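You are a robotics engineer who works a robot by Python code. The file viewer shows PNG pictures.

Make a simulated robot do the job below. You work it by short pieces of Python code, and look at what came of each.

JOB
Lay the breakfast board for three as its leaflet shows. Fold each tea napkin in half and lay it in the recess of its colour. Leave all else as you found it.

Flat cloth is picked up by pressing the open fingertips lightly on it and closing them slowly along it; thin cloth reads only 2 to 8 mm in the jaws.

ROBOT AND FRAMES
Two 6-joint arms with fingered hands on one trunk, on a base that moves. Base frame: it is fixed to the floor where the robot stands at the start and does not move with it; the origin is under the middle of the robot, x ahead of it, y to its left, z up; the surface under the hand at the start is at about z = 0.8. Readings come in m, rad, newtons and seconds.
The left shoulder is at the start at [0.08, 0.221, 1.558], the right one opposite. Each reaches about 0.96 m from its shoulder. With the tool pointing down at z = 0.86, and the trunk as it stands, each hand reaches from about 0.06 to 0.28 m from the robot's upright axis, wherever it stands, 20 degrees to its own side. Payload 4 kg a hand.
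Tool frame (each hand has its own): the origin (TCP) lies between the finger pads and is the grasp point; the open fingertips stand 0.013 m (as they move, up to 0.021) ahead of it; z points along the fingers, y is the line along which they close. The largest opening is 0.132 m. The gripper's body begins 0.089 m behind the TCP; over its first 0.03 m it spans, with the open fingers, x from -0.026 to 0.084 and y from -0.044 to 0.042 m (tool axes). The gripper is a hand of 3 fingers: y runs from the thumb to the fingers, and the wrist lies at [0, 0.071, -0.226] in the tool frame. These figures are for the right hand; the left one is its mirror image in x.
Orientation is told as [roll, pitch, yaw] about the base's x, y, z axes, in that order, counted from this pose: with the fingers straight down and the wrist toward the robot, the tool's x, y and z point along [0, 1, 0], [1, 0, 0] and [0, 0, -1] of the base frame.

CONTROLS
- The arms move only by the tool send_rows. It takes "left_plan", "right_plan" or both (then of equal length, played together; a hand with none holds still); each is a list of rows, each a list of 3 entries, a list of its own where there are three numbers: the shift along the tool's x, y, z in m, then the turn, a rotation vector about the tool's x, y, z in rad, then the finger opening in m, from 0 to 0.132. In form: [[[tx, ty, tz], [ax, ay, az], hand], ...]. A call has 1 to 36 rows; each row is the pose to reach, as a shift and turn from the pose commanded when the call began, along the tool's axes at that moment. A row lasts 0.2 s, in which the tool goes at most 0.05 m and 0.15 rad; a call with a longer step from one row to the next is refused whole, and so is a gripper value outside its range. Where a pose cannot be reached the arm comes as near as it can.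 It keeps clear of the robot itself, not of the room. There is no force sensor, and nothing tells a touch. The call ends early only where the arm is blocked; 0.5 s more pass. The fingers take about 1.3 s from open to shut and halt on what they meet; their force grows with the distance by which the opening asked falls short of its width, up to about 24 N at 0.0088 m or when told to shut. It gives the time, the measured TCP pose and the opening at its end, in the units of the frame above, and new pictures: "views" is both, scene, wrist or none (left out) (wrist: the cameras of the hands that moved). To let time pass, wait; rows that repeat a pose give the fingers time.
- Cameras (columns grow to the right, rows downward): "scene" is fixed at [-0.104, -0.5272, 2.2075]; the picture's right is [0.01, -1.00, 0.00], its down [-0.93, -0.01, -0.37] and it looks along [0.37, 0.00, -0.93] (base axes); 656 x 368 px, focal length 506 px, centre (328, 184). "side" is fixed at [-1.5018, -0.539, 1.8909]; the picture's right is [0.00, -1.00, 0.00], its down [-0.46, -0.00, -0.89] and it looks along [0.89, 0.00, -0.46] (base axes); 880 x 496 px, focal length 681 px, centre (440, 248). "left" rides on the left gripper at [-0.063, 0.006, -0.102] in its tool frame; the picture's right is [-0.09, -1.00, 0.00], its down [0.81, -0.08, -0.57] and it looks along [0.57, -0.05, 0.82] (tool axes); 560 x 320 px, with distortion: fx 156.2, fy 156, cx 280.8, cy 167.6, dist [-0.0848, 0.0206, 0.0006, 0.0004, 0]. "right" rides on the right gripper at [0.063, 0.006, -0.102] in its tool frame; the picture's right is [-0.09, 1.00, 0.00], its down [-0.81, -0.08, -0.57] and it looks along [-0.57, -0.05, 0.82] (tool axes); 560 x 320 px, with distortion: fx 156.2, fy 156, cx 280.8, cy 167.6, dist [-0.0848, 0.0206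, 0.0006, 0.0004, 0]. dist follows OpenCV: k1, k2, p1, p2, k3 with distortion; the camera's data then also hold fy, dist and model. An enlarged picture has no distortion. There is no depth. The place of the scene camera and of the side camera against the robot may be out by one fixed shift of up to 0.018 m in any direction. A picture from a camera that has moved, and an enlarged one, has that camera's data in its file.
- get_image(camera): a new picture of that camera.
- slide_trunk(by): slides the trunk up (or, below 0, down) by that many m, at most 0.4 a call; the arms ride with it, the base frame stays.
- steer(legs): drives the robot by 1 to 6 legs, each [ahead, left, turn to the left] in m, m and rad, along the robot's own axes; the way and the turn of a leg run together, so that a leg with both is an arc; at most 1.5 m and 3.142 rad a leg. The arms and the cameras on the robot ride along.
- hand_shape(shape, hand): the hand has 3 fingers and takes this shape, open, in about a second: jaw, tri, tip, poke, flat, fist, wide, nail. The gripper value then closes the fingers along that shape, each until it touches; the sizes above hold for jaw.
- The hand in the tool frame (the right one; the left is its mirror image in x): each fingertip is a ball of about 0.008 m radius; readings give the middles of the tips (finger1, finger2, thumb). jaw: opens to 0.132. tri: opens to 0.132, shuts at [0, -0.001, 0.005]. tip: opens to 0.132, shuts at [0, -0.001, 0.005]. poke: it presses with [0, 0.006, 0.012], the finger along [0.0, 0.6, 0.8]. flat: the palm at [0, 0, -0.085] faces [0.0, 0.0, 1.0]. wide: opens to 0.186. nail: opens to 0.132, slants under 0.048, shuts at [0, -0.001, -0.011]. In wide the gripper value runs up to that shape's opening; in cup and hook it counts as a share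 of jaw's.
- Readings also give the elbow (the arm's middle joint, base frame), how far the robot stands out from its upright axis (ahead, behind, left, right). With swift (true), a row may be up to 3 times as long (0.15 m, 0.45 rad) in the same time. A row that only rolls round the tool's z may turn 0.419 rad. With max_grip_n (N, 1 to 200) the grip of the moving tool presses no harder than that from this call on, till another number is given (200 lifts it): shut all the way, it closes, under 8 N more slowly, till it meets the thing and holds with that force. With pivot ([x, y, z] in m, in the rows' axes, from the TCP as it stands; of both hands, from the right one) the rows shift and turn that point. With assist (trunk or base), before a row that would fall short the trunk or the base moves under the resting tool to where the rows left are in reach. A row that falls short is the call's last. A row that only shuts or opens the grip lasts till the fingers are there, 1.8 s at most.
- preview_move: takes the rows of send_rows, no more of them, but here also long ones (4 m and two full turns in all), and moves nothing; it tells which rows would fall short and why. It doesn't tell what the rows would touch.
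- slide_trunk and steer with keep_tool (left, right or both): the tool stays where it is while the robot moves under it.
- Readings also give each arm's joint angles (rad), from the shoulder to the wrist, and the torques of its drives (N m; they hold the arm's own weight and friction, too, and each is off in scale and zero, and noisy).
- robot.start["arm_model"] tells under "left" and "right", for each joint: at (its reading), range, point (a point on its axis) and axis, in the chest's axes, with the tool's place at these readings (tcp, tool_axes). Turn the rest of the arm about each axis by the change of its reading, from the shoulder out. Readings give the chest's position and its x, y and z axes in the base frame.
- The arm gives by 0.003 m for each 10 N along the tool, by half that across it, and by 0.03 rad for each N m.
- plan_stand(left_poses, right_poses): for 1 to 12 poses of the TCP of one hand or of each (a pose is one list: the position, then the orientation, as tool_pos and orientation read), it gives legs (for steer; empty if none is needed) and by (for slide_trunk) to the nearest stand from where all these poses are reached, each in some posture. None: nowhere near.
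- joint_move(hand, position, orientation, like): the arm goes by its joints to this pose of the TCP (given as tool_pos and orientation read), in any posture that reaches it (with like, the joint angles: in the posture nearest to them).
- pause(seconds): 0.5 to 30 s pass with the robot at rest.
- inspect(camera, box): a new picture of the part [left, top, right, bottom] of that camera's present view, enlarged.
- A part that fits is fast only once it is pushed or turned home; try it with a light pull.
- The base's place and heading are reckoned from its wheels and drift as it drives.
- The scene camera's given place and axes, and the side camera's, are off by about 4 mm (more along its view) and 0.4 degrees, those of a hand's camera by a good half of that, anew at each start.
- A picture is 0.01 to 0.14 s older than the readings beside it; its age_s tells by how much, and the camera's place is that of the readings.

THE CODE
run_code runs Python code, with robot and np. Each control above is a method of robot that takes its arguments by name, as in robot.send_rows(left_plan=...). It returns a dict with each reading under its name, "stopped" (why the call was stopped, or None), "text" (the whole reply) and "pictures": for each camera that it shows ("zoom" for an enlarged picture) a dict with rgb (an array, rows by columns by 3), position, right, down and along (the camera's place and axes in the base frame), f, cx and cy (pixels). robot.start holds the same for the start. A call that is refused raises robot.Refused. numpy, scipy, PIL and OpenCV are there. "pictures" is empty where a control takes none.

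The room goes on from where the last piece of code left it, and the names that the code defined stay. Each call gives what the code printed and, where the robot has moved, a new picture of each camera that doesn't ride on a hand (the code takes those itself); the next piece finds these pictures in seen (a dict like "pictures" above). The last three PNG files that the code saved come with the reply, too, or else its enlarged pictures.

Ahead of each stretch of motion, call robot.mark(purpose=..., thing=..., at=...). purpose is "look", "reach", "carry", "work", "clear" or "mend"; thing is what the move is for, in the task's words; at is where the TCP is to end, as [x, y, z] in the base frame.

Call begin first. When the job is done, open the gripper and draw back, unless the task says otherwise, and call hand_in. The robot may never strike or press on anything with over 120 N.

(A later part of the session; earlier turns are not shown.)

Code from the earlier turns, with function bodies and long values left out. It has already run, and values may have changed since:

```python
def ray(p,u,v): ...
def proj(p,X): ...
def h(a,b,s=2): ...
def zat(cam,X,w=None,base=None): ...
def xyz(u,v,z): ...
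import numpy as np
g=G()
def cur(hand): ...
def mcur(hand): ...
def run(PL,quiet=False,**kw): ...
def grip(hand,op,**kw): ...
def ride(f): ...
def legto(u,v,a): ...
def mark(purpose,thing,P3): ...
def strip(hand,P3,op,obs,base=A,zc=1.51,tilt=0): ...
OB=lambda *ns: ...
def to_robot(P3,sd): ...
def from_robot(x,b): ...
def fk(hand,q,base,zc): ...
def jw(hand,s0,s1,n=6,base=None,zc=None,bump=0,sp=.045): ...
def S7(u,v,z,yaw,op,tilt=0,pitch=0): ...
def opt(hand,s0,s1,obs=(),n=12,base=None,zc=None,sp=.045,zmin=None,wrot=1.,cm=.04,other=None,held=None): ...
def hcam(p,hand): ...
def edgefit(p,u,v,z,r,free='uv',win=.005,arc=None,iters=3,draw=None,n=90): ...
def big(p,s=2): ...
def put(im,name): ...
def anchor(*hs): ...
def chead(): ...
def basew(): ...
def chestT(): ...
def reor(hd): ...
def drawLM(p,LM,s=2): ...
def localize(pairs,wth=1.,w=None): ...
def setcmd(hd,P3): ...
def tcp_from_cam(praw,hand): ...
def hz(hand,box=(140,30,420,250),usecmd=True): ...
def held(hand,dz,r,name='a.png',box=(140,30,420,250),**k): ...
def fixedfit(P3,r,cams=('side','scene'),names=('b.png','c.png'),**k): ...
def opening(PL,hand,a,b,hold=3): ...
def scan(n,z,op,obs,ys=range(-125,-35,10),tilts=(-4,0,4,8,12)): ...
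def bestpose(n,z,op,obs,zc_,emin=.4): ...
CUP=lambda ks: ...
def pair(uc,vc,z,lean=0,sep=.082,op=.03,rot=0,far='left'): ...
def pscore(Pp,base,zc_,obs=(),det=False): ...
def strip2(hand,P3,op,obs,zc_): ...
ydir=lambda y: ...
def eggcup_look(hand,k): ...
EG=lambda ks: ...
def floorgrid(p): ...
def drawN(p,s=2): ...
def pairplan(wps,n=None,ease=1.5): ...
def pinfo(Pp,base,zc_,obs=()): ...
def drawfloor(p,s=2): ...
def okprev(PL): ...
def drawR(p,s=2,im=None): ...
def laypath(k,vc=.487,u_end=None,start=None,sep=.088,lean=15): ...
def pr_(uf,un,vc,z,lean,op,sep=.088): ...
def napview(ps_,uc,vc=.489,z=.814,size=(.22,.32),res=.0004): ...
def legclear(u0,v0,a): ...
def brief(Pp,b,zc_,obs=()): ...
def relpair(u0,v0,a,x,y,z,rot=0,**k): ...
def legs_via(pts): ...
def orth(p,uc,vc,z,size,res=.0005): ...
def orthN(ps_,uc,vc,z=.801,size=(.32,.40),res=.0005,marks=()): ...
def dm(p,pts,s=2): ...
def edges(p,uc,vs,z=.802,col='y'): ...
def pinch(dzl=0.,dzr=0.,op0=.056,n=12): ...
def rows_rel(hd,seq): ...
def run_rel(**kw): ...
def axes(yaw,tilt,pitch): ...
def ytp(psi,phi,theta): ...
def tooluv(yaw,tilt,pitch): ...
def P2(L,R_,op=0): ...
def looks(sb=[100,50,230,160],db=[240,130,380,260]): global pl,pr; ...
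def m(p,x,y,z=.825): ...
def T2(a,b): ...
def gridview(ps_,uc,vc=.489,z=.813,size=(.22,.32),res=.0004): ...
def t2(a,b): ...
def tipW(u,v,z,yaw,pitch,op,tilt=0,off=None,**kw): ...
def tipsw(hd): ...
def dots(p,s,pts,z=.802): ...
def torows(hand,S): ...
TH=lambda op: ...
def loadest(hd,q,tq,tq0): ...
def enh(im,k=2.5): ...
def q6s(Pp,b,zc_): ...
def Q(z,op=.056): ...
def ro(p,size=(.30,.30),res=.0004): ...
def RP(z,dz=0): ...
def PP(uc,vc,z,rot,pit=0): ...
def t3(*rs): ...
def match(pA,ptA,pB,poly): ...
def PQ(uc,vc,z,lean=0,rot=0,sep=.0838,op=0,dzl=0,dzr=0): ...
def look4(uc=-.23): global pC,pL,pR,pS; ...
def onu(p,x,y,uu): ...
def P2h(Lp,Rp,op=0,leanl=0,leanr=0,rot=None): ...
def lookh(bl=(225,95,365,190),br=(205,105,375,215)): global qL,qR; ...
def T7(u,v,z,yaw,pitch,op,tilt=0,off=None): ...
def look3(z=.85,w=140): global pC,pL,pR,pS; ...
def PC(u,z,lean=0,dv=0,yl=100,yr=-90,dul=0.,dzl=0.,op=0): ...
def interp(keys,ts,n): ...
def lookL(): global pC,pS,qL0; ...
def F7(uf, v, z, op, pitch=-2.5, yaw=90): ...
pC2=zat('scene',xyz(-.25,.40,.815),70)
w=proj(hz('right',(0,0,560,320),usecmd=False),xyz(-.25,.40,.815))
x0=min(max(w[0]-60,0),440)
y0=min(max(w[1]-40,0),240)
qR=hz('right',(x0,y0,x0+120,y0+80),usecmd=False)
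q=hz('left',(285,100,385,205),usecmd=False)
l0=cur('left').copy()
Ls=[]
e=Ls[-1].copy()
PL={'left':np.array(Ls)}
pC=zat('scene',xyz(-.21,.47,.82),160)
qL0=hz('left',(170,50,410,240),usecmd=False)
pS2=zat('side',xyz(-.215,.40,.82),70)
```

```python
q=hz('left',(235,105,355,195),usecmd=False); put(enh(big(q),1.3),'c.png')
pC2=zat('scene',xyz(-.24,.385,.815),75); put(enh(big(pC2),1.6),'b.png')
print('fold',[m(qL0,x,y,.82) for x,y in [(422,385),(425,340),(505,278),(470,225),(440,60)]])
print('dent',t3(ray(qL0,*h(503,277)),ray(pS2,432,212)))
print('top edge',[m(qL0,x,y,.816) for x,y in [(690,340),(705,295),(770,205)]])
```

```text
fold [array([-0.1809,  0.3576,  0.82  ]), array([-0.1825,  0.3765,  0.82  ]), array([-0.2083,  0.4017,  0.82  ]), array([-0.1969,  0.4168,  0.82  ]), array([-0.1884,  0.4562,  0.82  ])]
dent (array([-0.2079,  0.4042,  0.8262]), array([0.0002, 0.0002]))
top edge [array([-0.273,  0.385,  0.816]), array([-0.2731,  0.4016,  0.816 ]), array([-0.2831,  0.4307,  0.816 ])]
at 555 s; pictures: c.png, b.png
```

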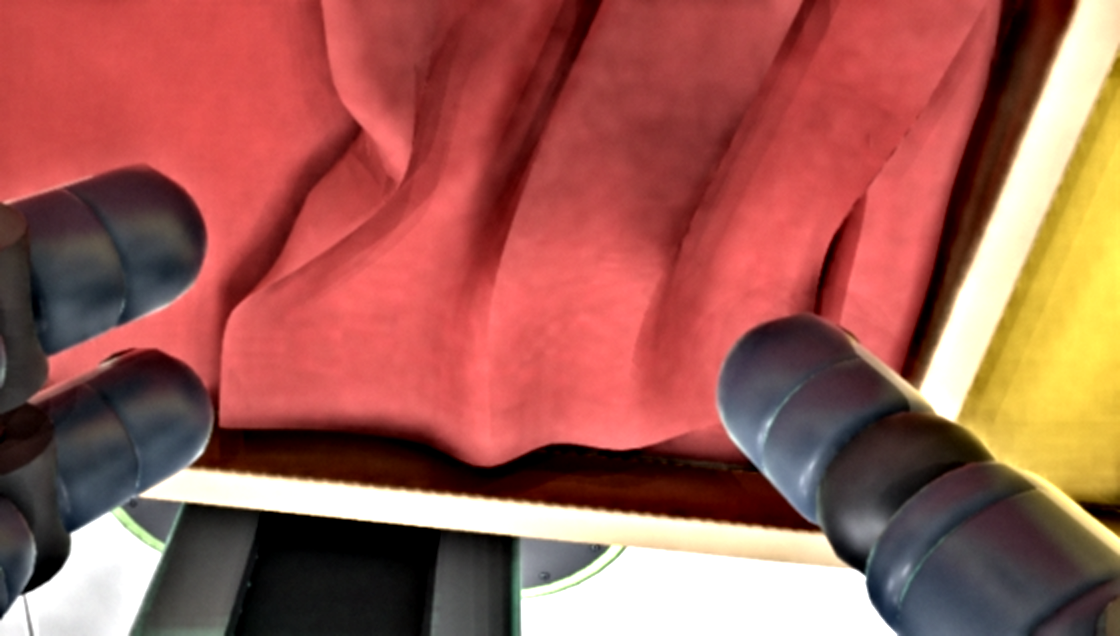

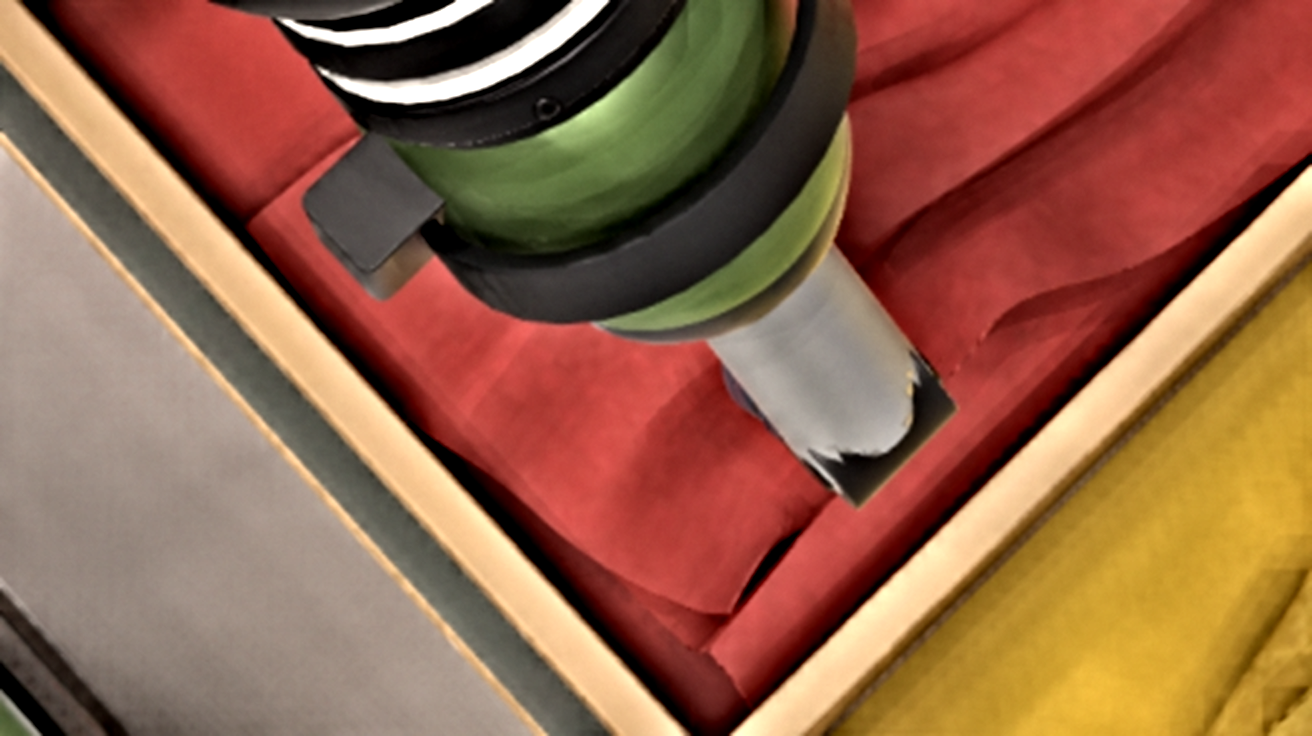

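```python
anchor()
vn=.403; l0=cur('left').copy()
keys=[l0,T7(-.236,.400,.846,90,-7,.04),T7(-.219,vn,.834,90,-12,.022),T7(-.217,vn,.822,90,-12,.022)]
A=interp(keys,[0,2.5,5,7],7)
Bs=[T7(-.217,vn,.8175,90,-12,.022),T7(-.217,vn,.8160,90,-12,.022)]
Bs+=[T7(-.217+.032*t,vn,.8160,90,-12,.022) for t in (.1,.28,.5,.72,.9,1.)]
Bs+=[T7(-.185,vn,.822,90,-12,.022),T7(-.187,vn,.834,90,-10,.026),T7(-.198,vn+.003,.852,90,-6,.04),T7(-.218,vn+.01,.872,90,-3,.055),T7(-.238,vn+.02,.888,90,-1,.065)]
PL={'left':np.vstack([A,Bs])}
assert okprev(PL)
mark('mend','red tea napkin: draw the near end of its fold out flat',tuple(np.array(Bs[7])[:3]))
run(PL)
pC=zat('scene',xyz(-.21,.47,.82),170); qL0=hz('left',(170,30,410,230),usecmd=False); pS2=zat('side',xyz(-.215,.42,.82),90)
put(enh(gridview([pC,qL0],-.208),.8),'b.png'); put(enh(big(qL0),1.),'c.png'); put(enh(pS2['rgb'],1.5),'a.png')
```

```text
left 20 rows {'wall': (461, 20), 'leaf': (212, 15), 'table': (93, 15), 'col': (39, 2), 'obj': (175, 15)} jm [1.19 1.06 0.76 2.28 0.6  0.79] |q6|min 1.30 dq 0.07
arm-arm 121 mm row 5
preview: every row is in reach
left meas [-0.1947  0.424   0.8927 90.2215  0.2291 -1.0886  0.0644] err [ 0.0019  0.001  -0.      0.2215  0.2291 -0.0886] 
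   tips [[-0.0115, 0.0395, 0.0048], [0.0115, 0.04, 0.0046], [0.0001, -0.0402, 0.0043]] q [-0.543, -0.037, 0.0, 1.801, 0.581, -1.405, 2.121] zc 1.4688
at 559 s; pictures: scene, side, b.png, c.png, a.png
```

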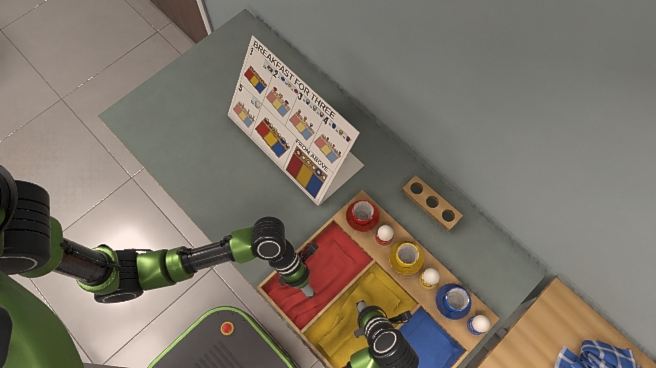

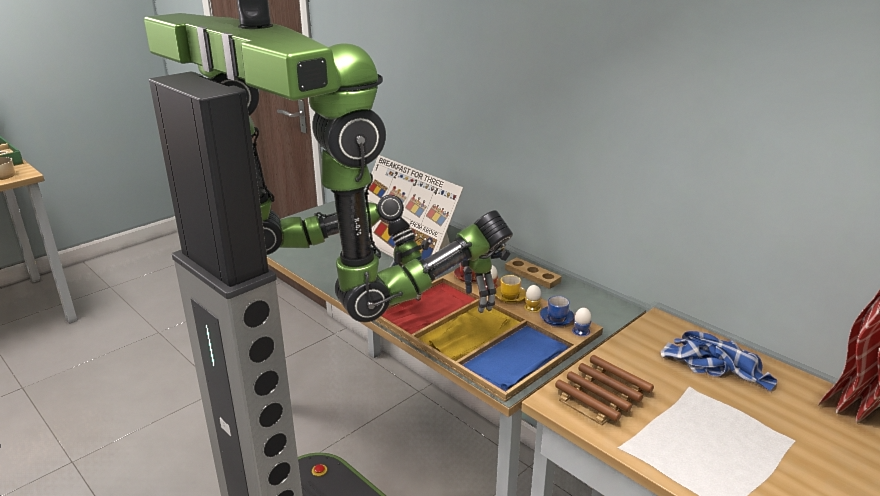

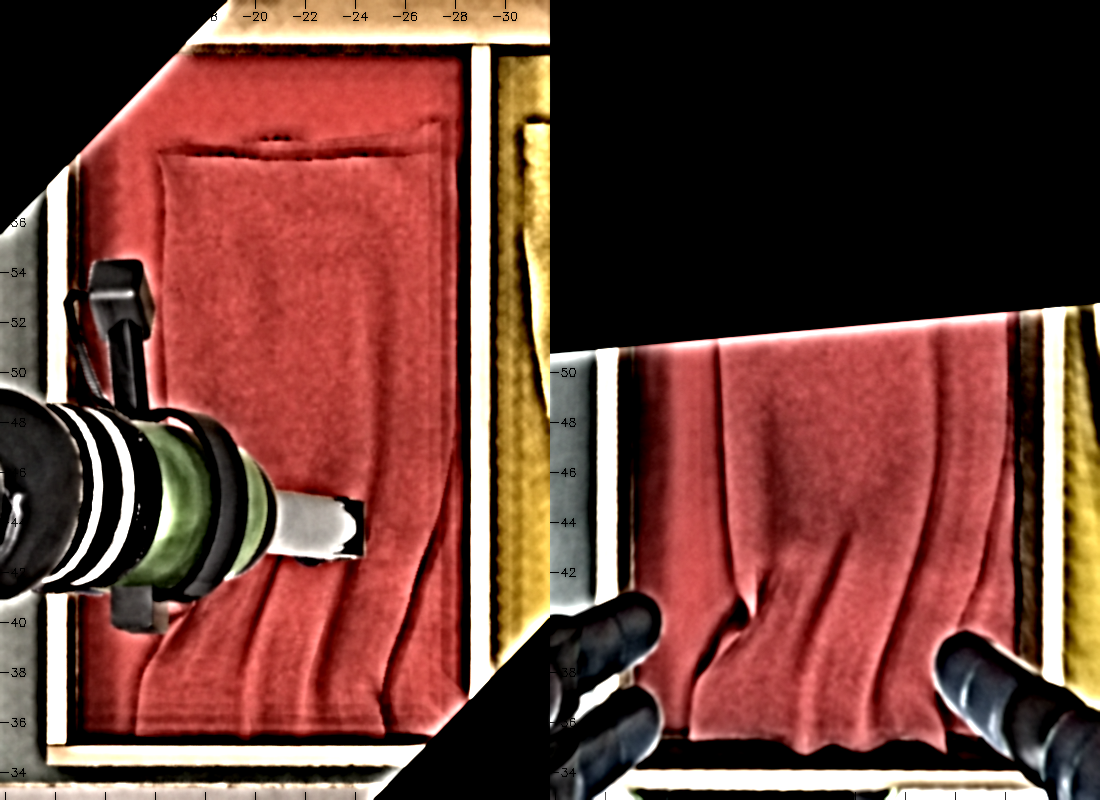

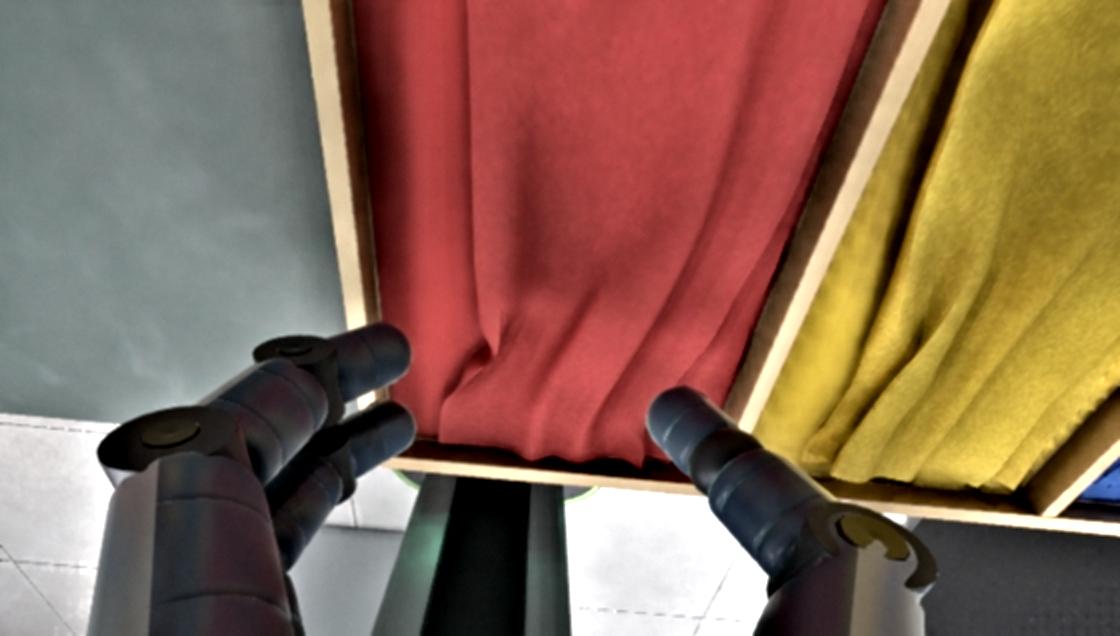

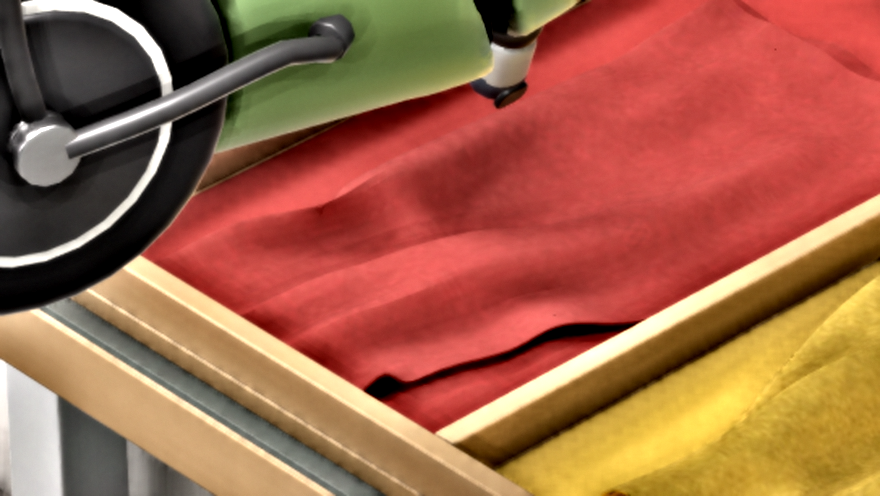

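```python
pC2=zat('scene',xyz(-.255,.395,.815),70); put(enh(big(pC2),2.),'b.png')
pS2=zat('side',xyz(-.26,.39,.815),45); put(enh(pS2['rgb'],2.),'a.png')
q=hz('left',(280,110,370,200),usecmd=False); put(enh(big(q),2.),'c.png')
```

```text
at 559 s; pictures: b.png, a.png, c.png
```

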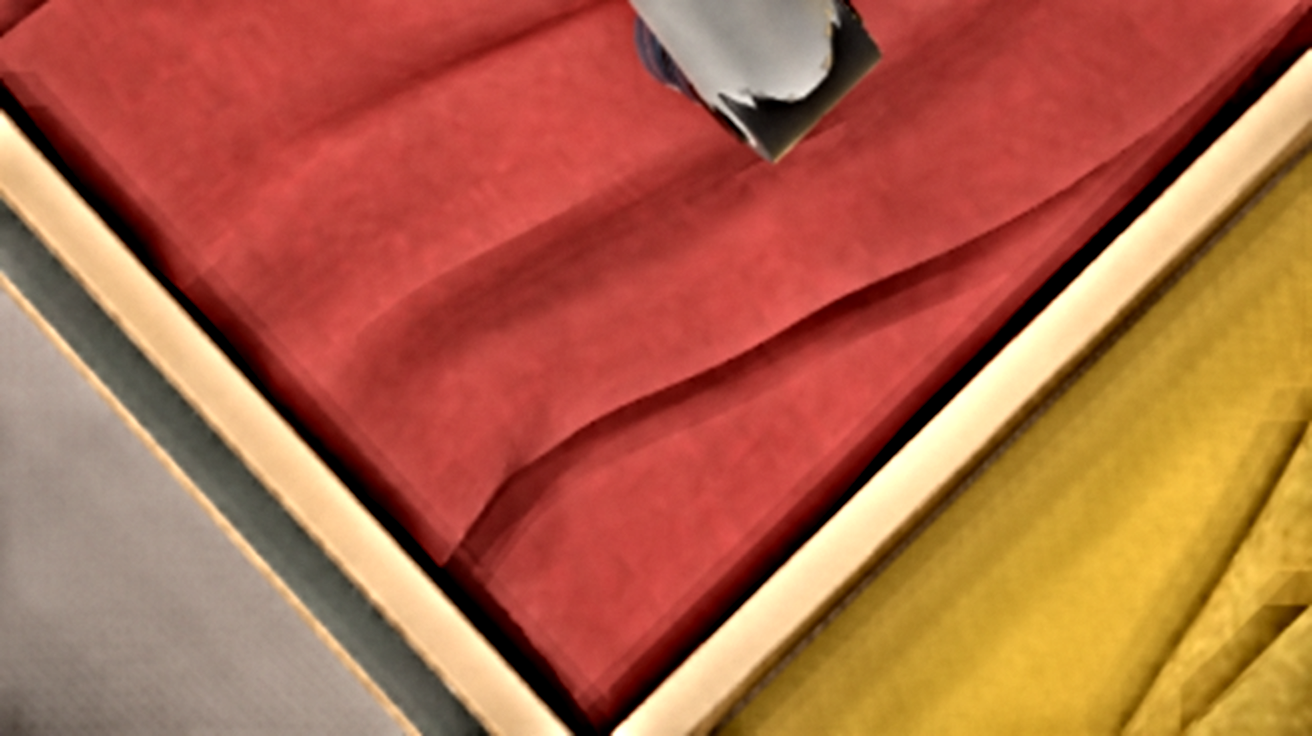

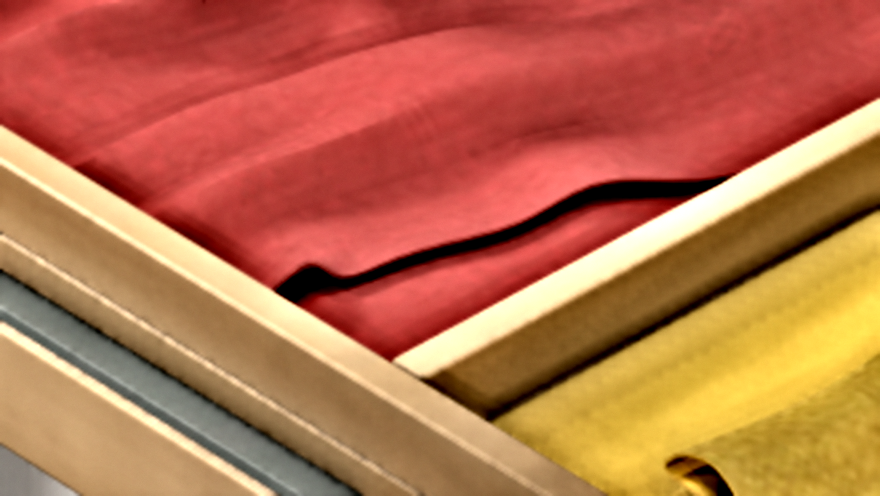

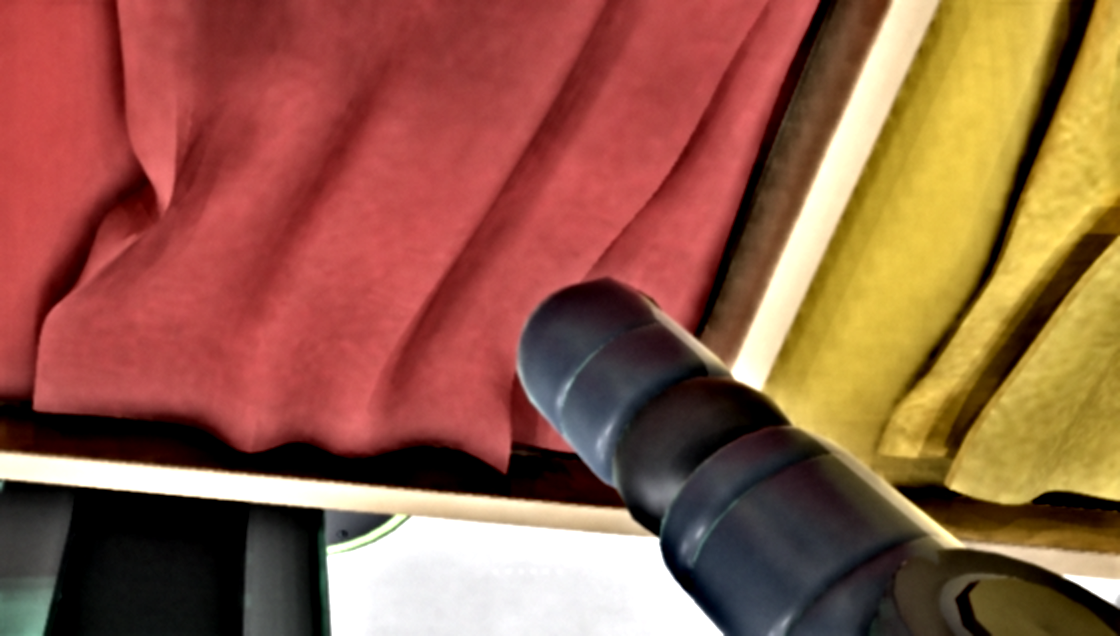

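```python
polyC=[h(443,567),h(480,515),h(515,470),h(600,420),h(700,372),h(770,338),h(840,297),h(1000,228),h(1150,135)]
for pt in [(275,288),(312,264),(350,276),(400,263),(450,246),(520,222),(560,200),(600,183),(650,180),(700,178)]:
    print(pt,match(pS2,pt,pC2,polyC)[:2])
print('corner',t3(ray(pC2,*h(443,567)),ray(q,*h(507,470))))
print('wall check',t3(ray(pC2,*h(612,735)),ray(pS2,392,362)))
polyS=[(275,295),(312,290),(350,290),(450,258),(520,234),(600,202),(700,192)]
print(tipsw('left'),cur('left'))
```

```text
(275, 288) (array([-0.2529,  0.3555,  0.8206]), np.float64(0.0))
(312, 264) (array([-0.251 ,  0.3657,  0.8198]), np.float64(0.0))
(350, 276) (array([-0.2506,  0.3746,  0.8129]), np.float64(0.0001))
(400, 263) (array([-0.2529,  0.3841,  0.8122]), np.float64(0.0001))
(450, 246) (array([-0.2561,  0.393 ,  0.8131]), np.float64(0.0001))
(520, 222) (array([-0.2605,  0.4058,  0.8143]), np.float64(0.0))
(560, 200) (array([-0.2629,  0.413 ,  0.8167]), np.float64(0.0))
(600, 183) (array([-0.2651,  0.4206,  0.8177]), np.float64(0.0001))
(650, 180) (array([-0.2682,  0.4295,  0.8157]), np.float64(0.0001))
(700, 178) (array([-0.2714,  0.439 ,  0.8133]), np.float64(0.0001))
corner (array([-0.2536,  0.3536,  0.8197]), array([0.0005, 0.0005]))
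wall check (array([-0.2863,  0.3539,  0.8225]), array([0.0011, 0.0011]))
[[-0.1551  0.4353  0.8886]
 [-0.1547  0.4123  0.8889]
 [-0.2348  0.424   0.8876]] [-0.1966  0.423   0.8927 90.      0.     -1.      0.065 ]
at 559 s; pictures: none, as the robot has not moved
```

```python
anchor()
l0=cur('left').copy(); tu,tv=-.263,.3655; o0=.044
keys=[l0,T7(-.252,.392,.866,85,0,.054),T7(tu,tv+.001,.840,80,1.2,o0),T7(tu,tv,.828,80,1.5,o0),T7(tu,tv,.8215,80,1.5,o0)]
PL={'left':interp(keys,[0,2.5,5.5,7.3,9],9)}
print(PL['left'].round(4))
assert okprev(PL)
mark('mend','red tea napkin: catch the near corner of its top layer',tuple(PL['left'][-1,:3]))
run(PL)
print(tipsw('left').round(4),g.st['left_joint torques'])
pS2=zat('side',xyz(-.23,.38,.82),55); put(enh(pS2['rgb'],1.5),'a.png')
q=hz('left',(215,100,365,215),usecmd=False); put(enh(big(q),1.3),'c.png')
```

```text
[[-0.2042  0.4113  0.8836 87.903   0.     -0.6     0.0603]
 [-0.2126  0.4001  0.8745 85.9313  0.     -0.2     0.056 ]
 [-0.2197  0.3902  0.8654 83.9966  0.      0.212   0.0519]
 [-0.2268  0.3804  0.8562 81.8163  0.      0.6647  0.0476]
 [-0.2317  0.3733  0.8473 80.2438  0.      1.0599  0.0445]
 [-0.2324  0.3715  0.8396 80.      0.      1.3159  0.044 ]
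 [-0.2324  0.3709  0.8328 80.      0.      1.4873  0.044 ]
 [-0.2324  0.3709  0.828  80.      0.      1.5     0.044 ]
 [-0.2324  0.3709  0.8247 80.      0.      1.5     0.044 ]]
left 9 rows {'wall': (473, 1), 'leaf': (233, 1), 'table': (79, 9), 'col': (39, 4), 'obj': (191, 1)} jm [1.2  1.07 0.77 2.2  0.62 0.91] |q6|min 1.25 dq 0.03
arm-arm 114 mm row 5
preview: every row is in reach
left meas [-0.2323  0.3707  0.8249 80.02   -0.0573  1.4324  0.0434] err [ 0.0001 -0.0002  0.0002  0.02   -0.0573 -0.0676] 
   tips [[-0.0125, 0.0302, 0.0051], [0.0116, 0.03, 0.0049], [0.0006, -0.0308, 0.0043]] q [-0.675, -0.079, 0.0, 1.637, 0.663, -1.241, 1.946] zc 1.4688
[[-0.2049  0.3882  0.8191]
 [-0.2009  0.3644  0.8192]
 [-0.2626  0.3647  0.8214]] [-0.64, 8.39, -0.68, 6.74, 0.37, 0.21, -0.02]
at 562 s; pictures: scene, side, a.png, c.png
```

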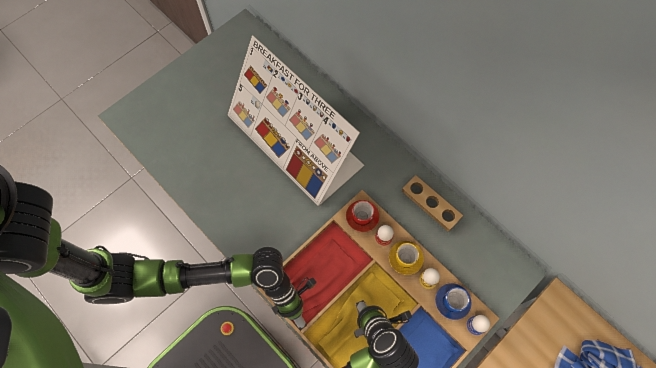

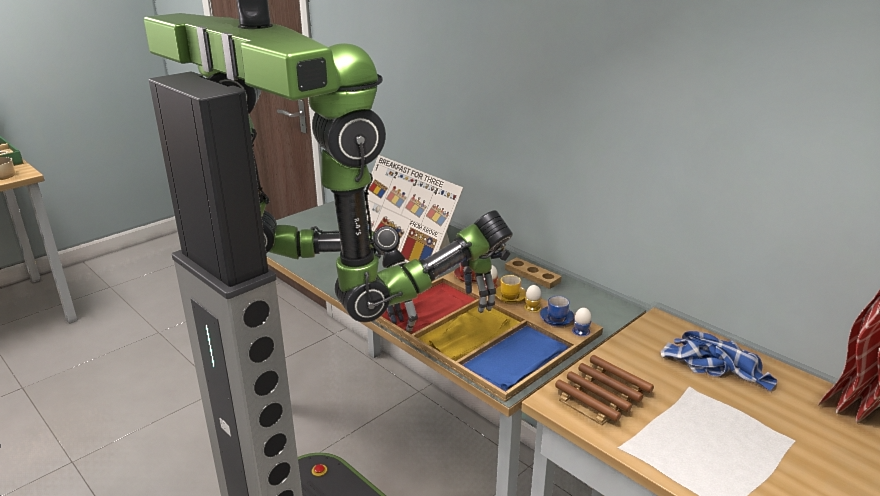

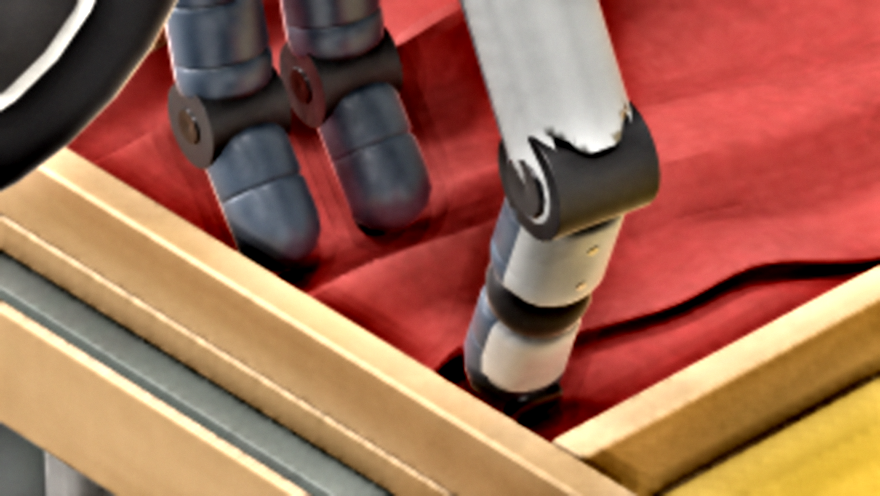

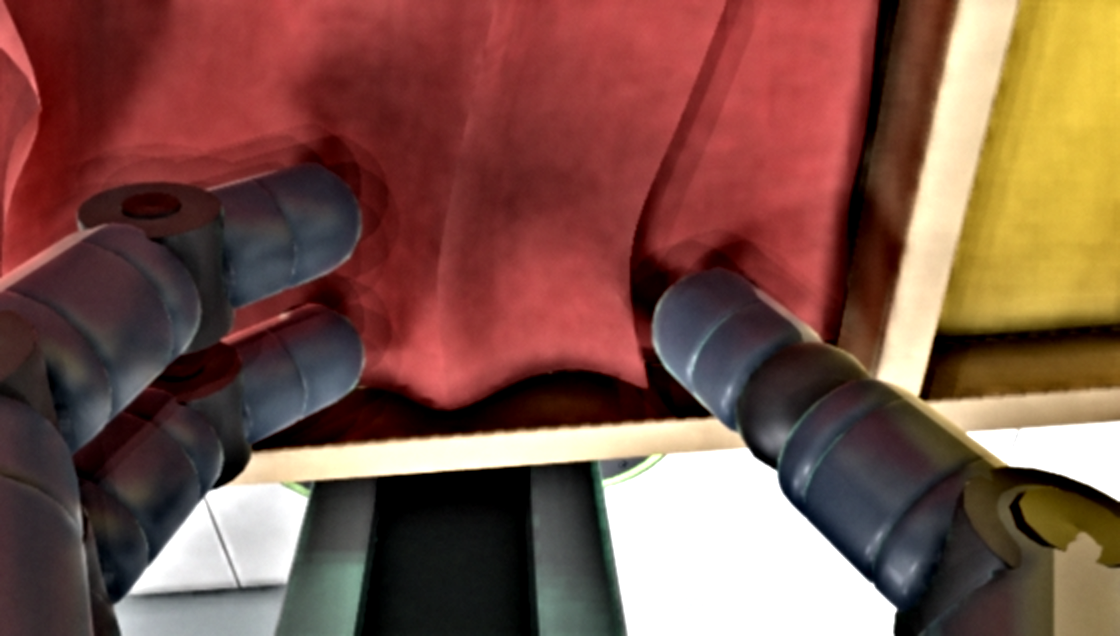

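```python
ya=np.array([np.cos(np.radians(10)),np.sin(np.radians(10))])
Ls=[]
for o in [.044,.040,.036,.032,.028,.024,.020,.016,.012,.008,.004,0,0]:
    p=np.array([tu,tv])+ya*(o0-o); d=o+.017
    pit=min(np.degrees(.0026/d),5.)
    Ls.append(T7(p[0],p[1],.8212-(.0012 if o<.006 else 0),80,pit,o))
PL={'left':np.array(Ls)}
print(PL['left'].round(4))
assert okprev(PL)
mark('mend','red tea napkin: pinch the near corner of its top layer',tuple(PL['left'][-1,:3]))
run(PL)
print(tipsw('left').round(4),g.st['left_joint torques'])
pS2=zat('side',xyz(-.22,.38,.82),55); put(enh(pS2['rgb'],1.5),'a.png')
q=hz('left',(215,100,365,215),usecmd=False); put(enh(big(q),1.3),'c.png')
```

```text
[[-0.2323  0.3709  0.8239 80.      0.      2.4421  0.044 ]
 [-0.2304  0.3713  0.8239 80.      0.      2.6135  0.04  ]
 [-0.2284  0.3716  0.8239 80.      0.      2.8107  0.036 ]
 [-0.2264  0.372   0.8239 80.      0.      3.0402  0.032 ]
 [-0.2244  0.3723  0.8239 80.      0.      3.3104  0.028 ]
 [-0.2224  0.3727  0.8239 80.      0.      3.6334  0.024 ]
 [-0.2204  0.373   0.8239 80.      0.      4.0262  0.02  ]
 [-0.2184  0.3734  0.8238 80.      0.      4.5142  0.016 ]
 [-0.2164  0.3737  0.8239 80.      0.      5.      0.012 ]
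 [-0.2144  0.3741  0.8241 80.      0.      5.      0.008 ]
 [-0.2125  0.3744  0.823  80.      0.      5.      0.004 ]
 [-0.2105  0.3748  0.8232 80.      0.      5.      0.    ]
 [-0.2105  0.3748  0.8232 80.      0.      5.      0.    ]]
left 13 rows {'wall': (508, 12), 'leaf': (244, 12), 'table': (71, 11), 'col': (39, 1), 'obj': (200, 12)} jm [1.21 1.03 0.91 2.11 0.72 1.08] |q6|min 1.25 dq 0.01
arm-arm 117 mm row 1
preview: every row is in reach
left meas [-0.2109  0.3738  0.8231 79.9418  0.2284  4.8702  0.0036] err [-0.0004 -0.0009 -0.0001 -0.0582  0.2284 -0.1298] 
   tips [[-0.0122, 0.0029, 0.0014], [0.0124, 0.0028, 0.0031], [0.0002, -0.0013, -0.001]] q [-0.581, -0.117, 0.0, 1.658, 0.75, -1.272, 1.841] zc 1.4689
[[-0.2103  0.3863  0.8214]
 [-0.2062  0.362   0.8198]
 [-0.212   0.3734  0.8242]] [-0.06, 7.51, -0.71, 6.63, 0.31, -0.09, 0.0]
at 565 s; pictures: scene, side, a.png, c.png
```

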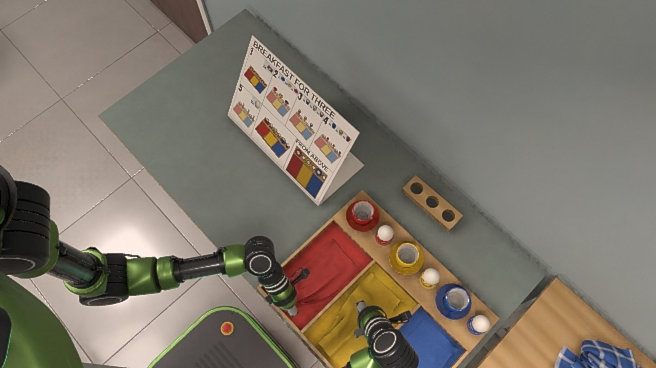

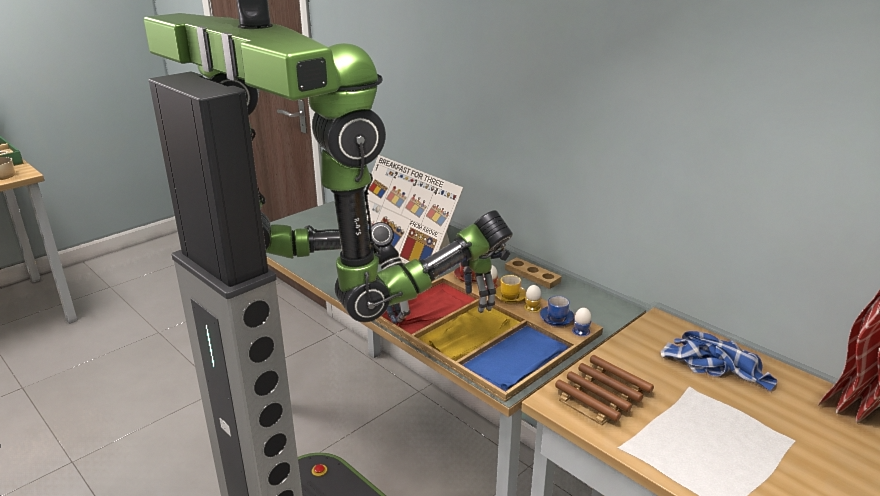

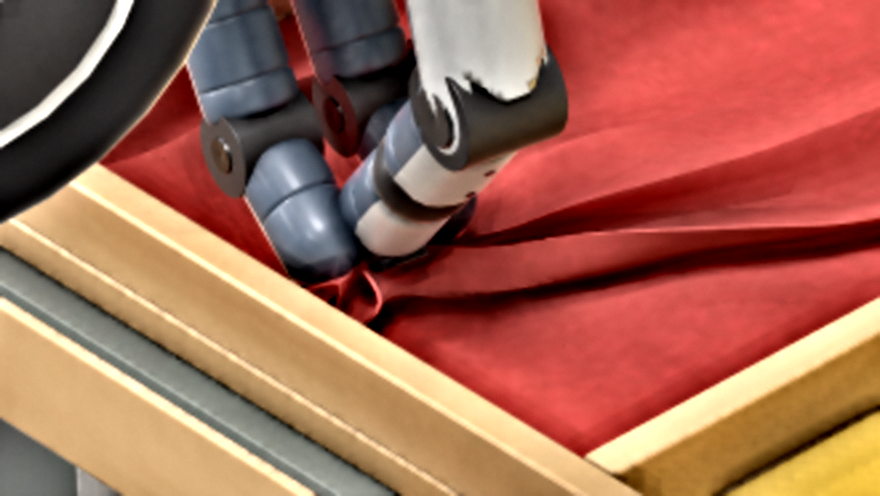

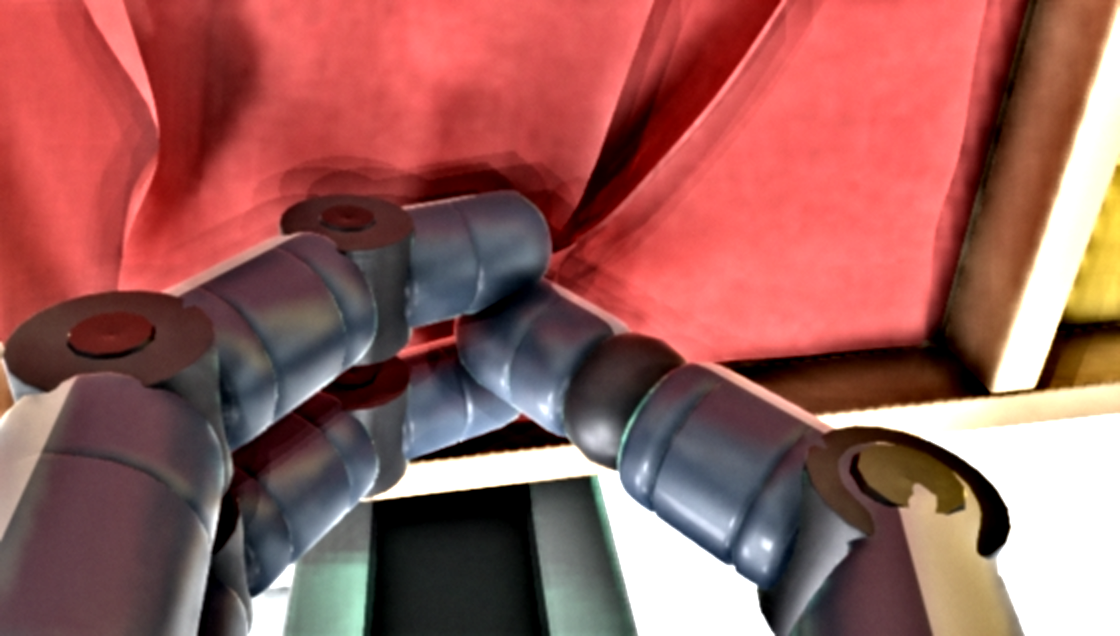

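```python
l0=cur('left').copy()
Ls=[[-.2125,.3745,.8236,80,0,3.5,.006],[-.2145,.3742,.8238,80,0,2,.011],[-.216,.374,.8236,80,0,0,.016],[-.216,.374,.8225,80,0,-1.5,.016],[-.216,.374,.8208,80,0,-2,.016]]
PL={'left':np.array(Ls,float)}
assert okprev(PL)
run(PL)
print(tipsw('left').round(4),g.st['left_joint torques'])
pS2=zat('side',xyz(-.22,.38,.82),55); put(enh(pS2['rgb'],1.5),'a.png')
q=hz('left',(215,100,365,215),usecmd=False); put(enh(big(q),1.3),'c.png')
```

```text
left 5 rows {'wall': (509, 1), 'leaf': (247, 1), 'table': (74, 1), 'col': (39, 5), 'obj': (201, 1)} jm [1.21 1.04 0.9  2.14 0.72 1.05] |q6|min 1.28 dq 0.04
arm-arm 125 mm row 5
preview: every row is in reach
left meas [-0.2173  0.3729  0.8235 79.9058  0.0573 -1.8335  0.0163] err [-0.0013 -0.0011  0.0027 -0.0942  0.0573  0.1665] 
   tips [[-0.0113, 0.016, 0.0047], [0.012, 0.0156, 0.0047], [-0.0003, -0.0176, 0.004]] q [-0.668, -0.08, 0.0, 1.644, 0.609, -1.271, 1.962] zc 1.4689
[[-0.2034  0.3869  0.8193]
 [-0.1997  0.3639  0.8193]
 [-0.2346  0.3701  0.8189]] [-0.15, 6.4, -0.63, 4.93, -0.18, -0.24, 0.0]
at 567 s; pictures: scene, side, a.png, c.png
```

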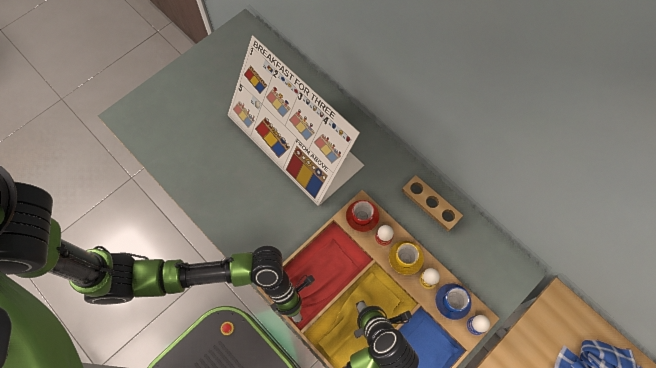

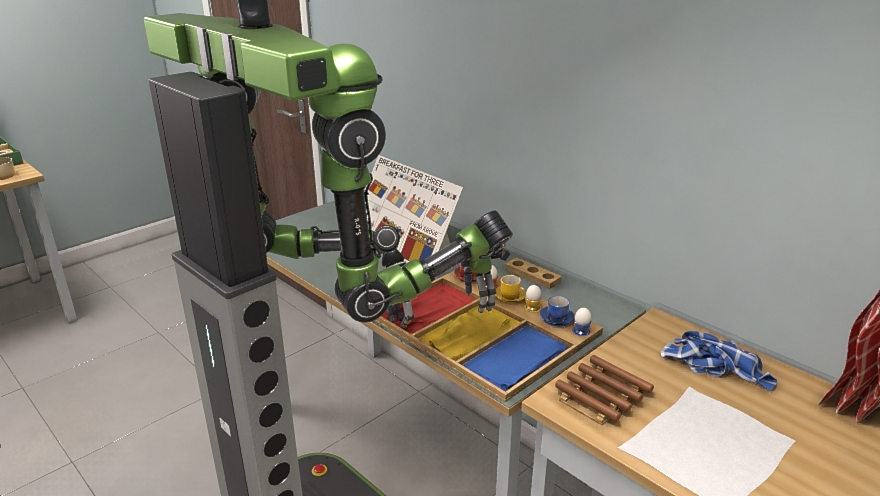

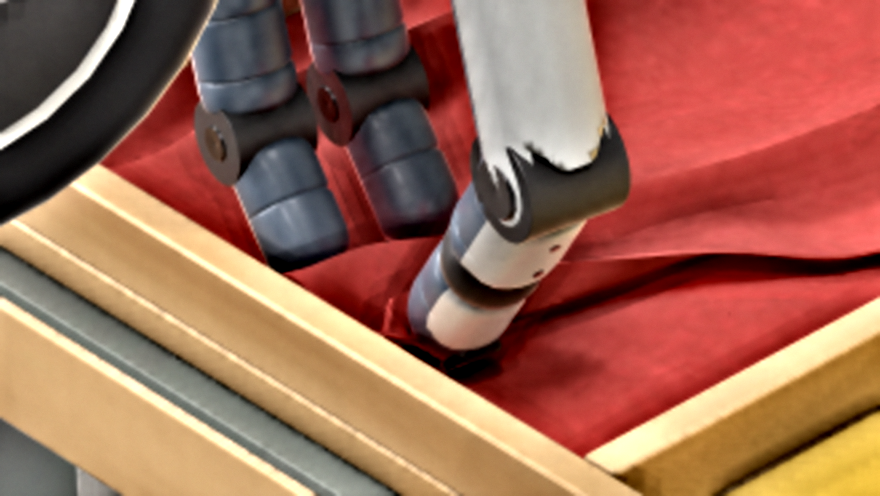

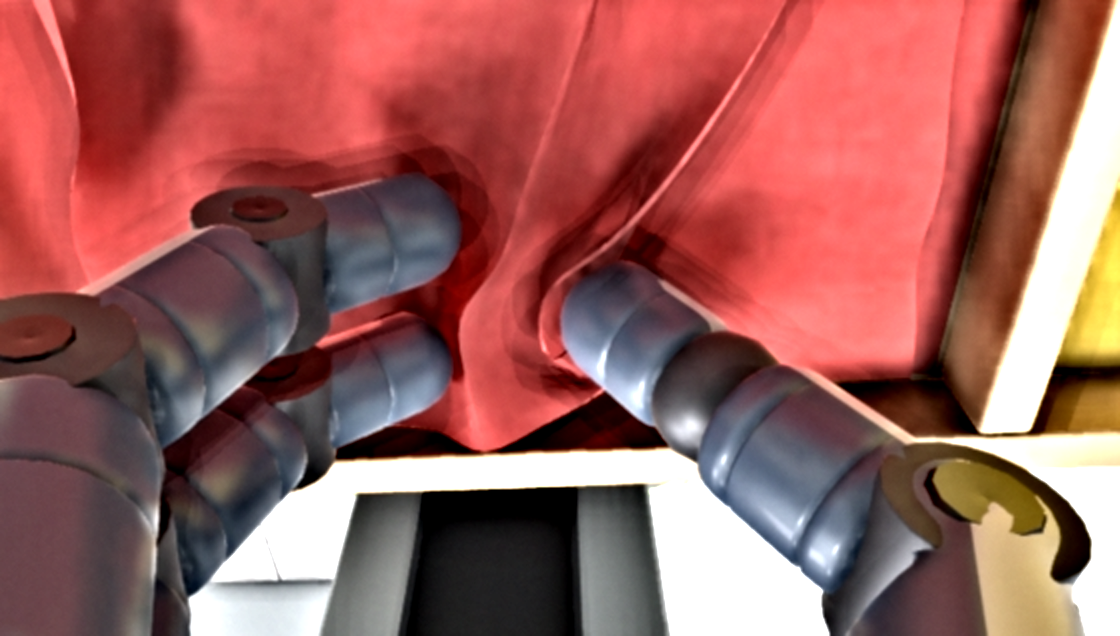

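```python
l0=cur('left').copy(); Ls=[]
for i,o in enumerate([.016,.012,.008,.004,0,0]):
    s=l0.copy(); s[:2]+=ya*(.016-o)/2*.7; s[2]=.8192-.0012*min(1,i/4); s[5]=-2.5; s[6]=o; Ls.append(s)
PL={'left':np.array(Ls)}
assert okprev(PL)
run(PL)
print(tipsw('left').round(4),g.st['left_joint torques'])
pS2=zat('side',xyz(-.22,.38,.82),55); put(enh(pS2['rgb'],1.5),'a.png')
q=hz('left',(215,100,365,215),usecmd=False); put(enh(big(q),1.3),'c.png')
```

```text
left 6 rows {'wall': (510, 5), 'leaf': (251, 5), 'table': (77, 5), 'col': (39, 1), 'obj': (202, 5)} jm [1.21 1.07 0.92 2.26 0.72 1.05] |q6|min 1.28 dq 0.00
arm-arm 124 mm row 1
preview: every row is in reach
left meas [-0.211   0.374   0.8204 79.8587  0.2862 -2.4065  0.011 ] err [-0.0005 -0.0009  0.0024 -0.1413  0.2862  0.0935] 
   tips [[-0.0119, 0.0062, 0.0018], [0.0116, 0.0066, 0.002], [0.0001, -0.006, -0.0008]] q [-0.66, -0.086, 0.0, 1.642, 0.602, -1.274, 1.953] zc 1.4689
[[-0.2069  0.3868  0.8188]
 [-0.2023  0.3638  0.8187]
 [-0.2169  0.3729  0.8209]] [0.7, 6.26, -0.6, 5.43, -0.02, -0.2, -0.09]
at 568 s; pictures: scene, side, a.png, c.png
```

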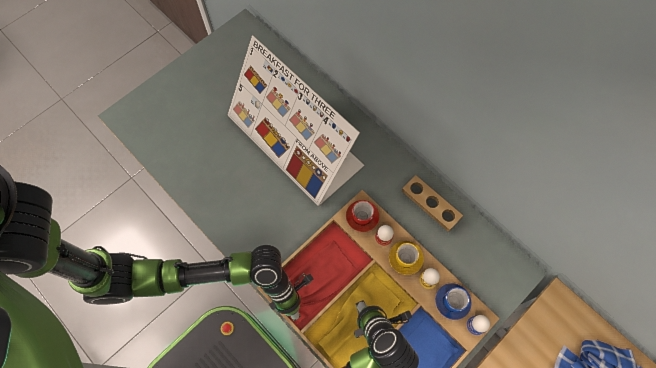

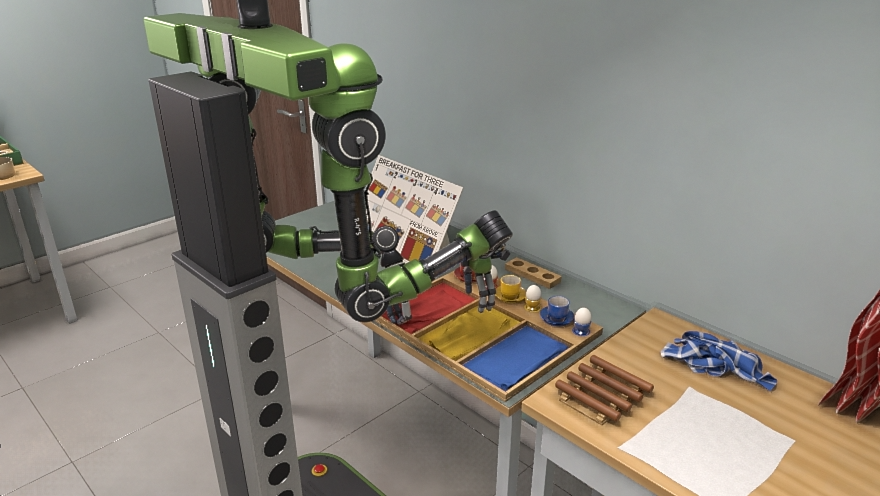

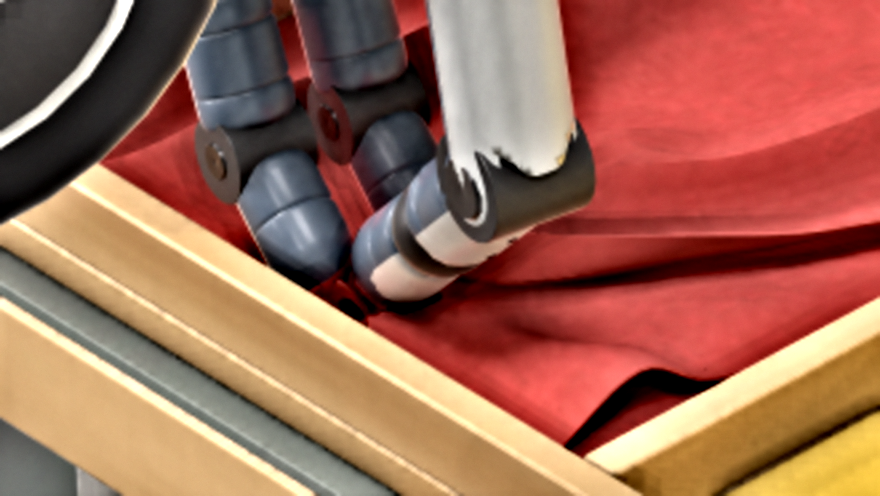

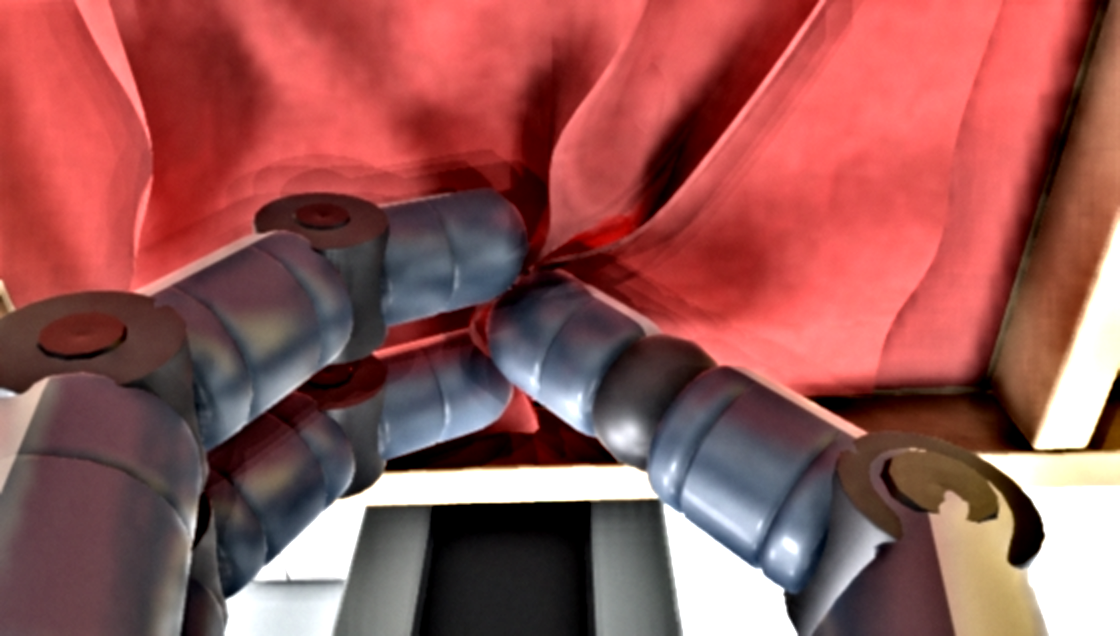

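```python
l0=cur('left').copy()
PL={'left':np.array([l0+[z*.25,z*.05,z,0,0,z*50,0] for z in (.003,.007,.013,.021,.030,.039,.046)])}
assert okprev(PL)
mark('mend','red tea napkin: lift the near corner of its top layer',tuple(PL['left'][-1,:3]))
run(PL)
pS2=zat('side',xyz(-.22,.40,.83),80); put(enh(pS2['rgb'],1.3),'a.png')
q=hz('left',(190,60,390,215),usecmd=False); put(enh(big(q),1.),'c.png')
pC=zat('scene',xyz(-.21,.47,.82),170); put(enh(gridview([pC,q],-.208),.8),'b.png')
```

```text
left 7 rows {'wall': (507, 7), 'leaf': (252, 1), 'table': (80, 1), 'col': (39, 1), 'obj': (203, 1)} jm [1.23 1.04 0.77 2.22 0.6  1.04] |q6|min 1.29 dq 0.03
arm-arm 130 mm row 1
preview: every row is in reach
left meas [-0.1996  0.3775  0.8641 80.0185  0.1719  0.      0.0095] err [-0.0006  0.0002  0.0001  0.0185  0.1719  0.2   ] 
   tips [[-0.0119, 0.0062, 0.0018], [0.0116, 0.0066, 0.002], [0.0001, -0.006, -0.0008]] q [-0.602, -0.115, 0.0, 1.794, 0.639, -1.393, 1.969] zc 1.4688
at 570 s; pictures: scene, side, a.png, c.png, b.png
```

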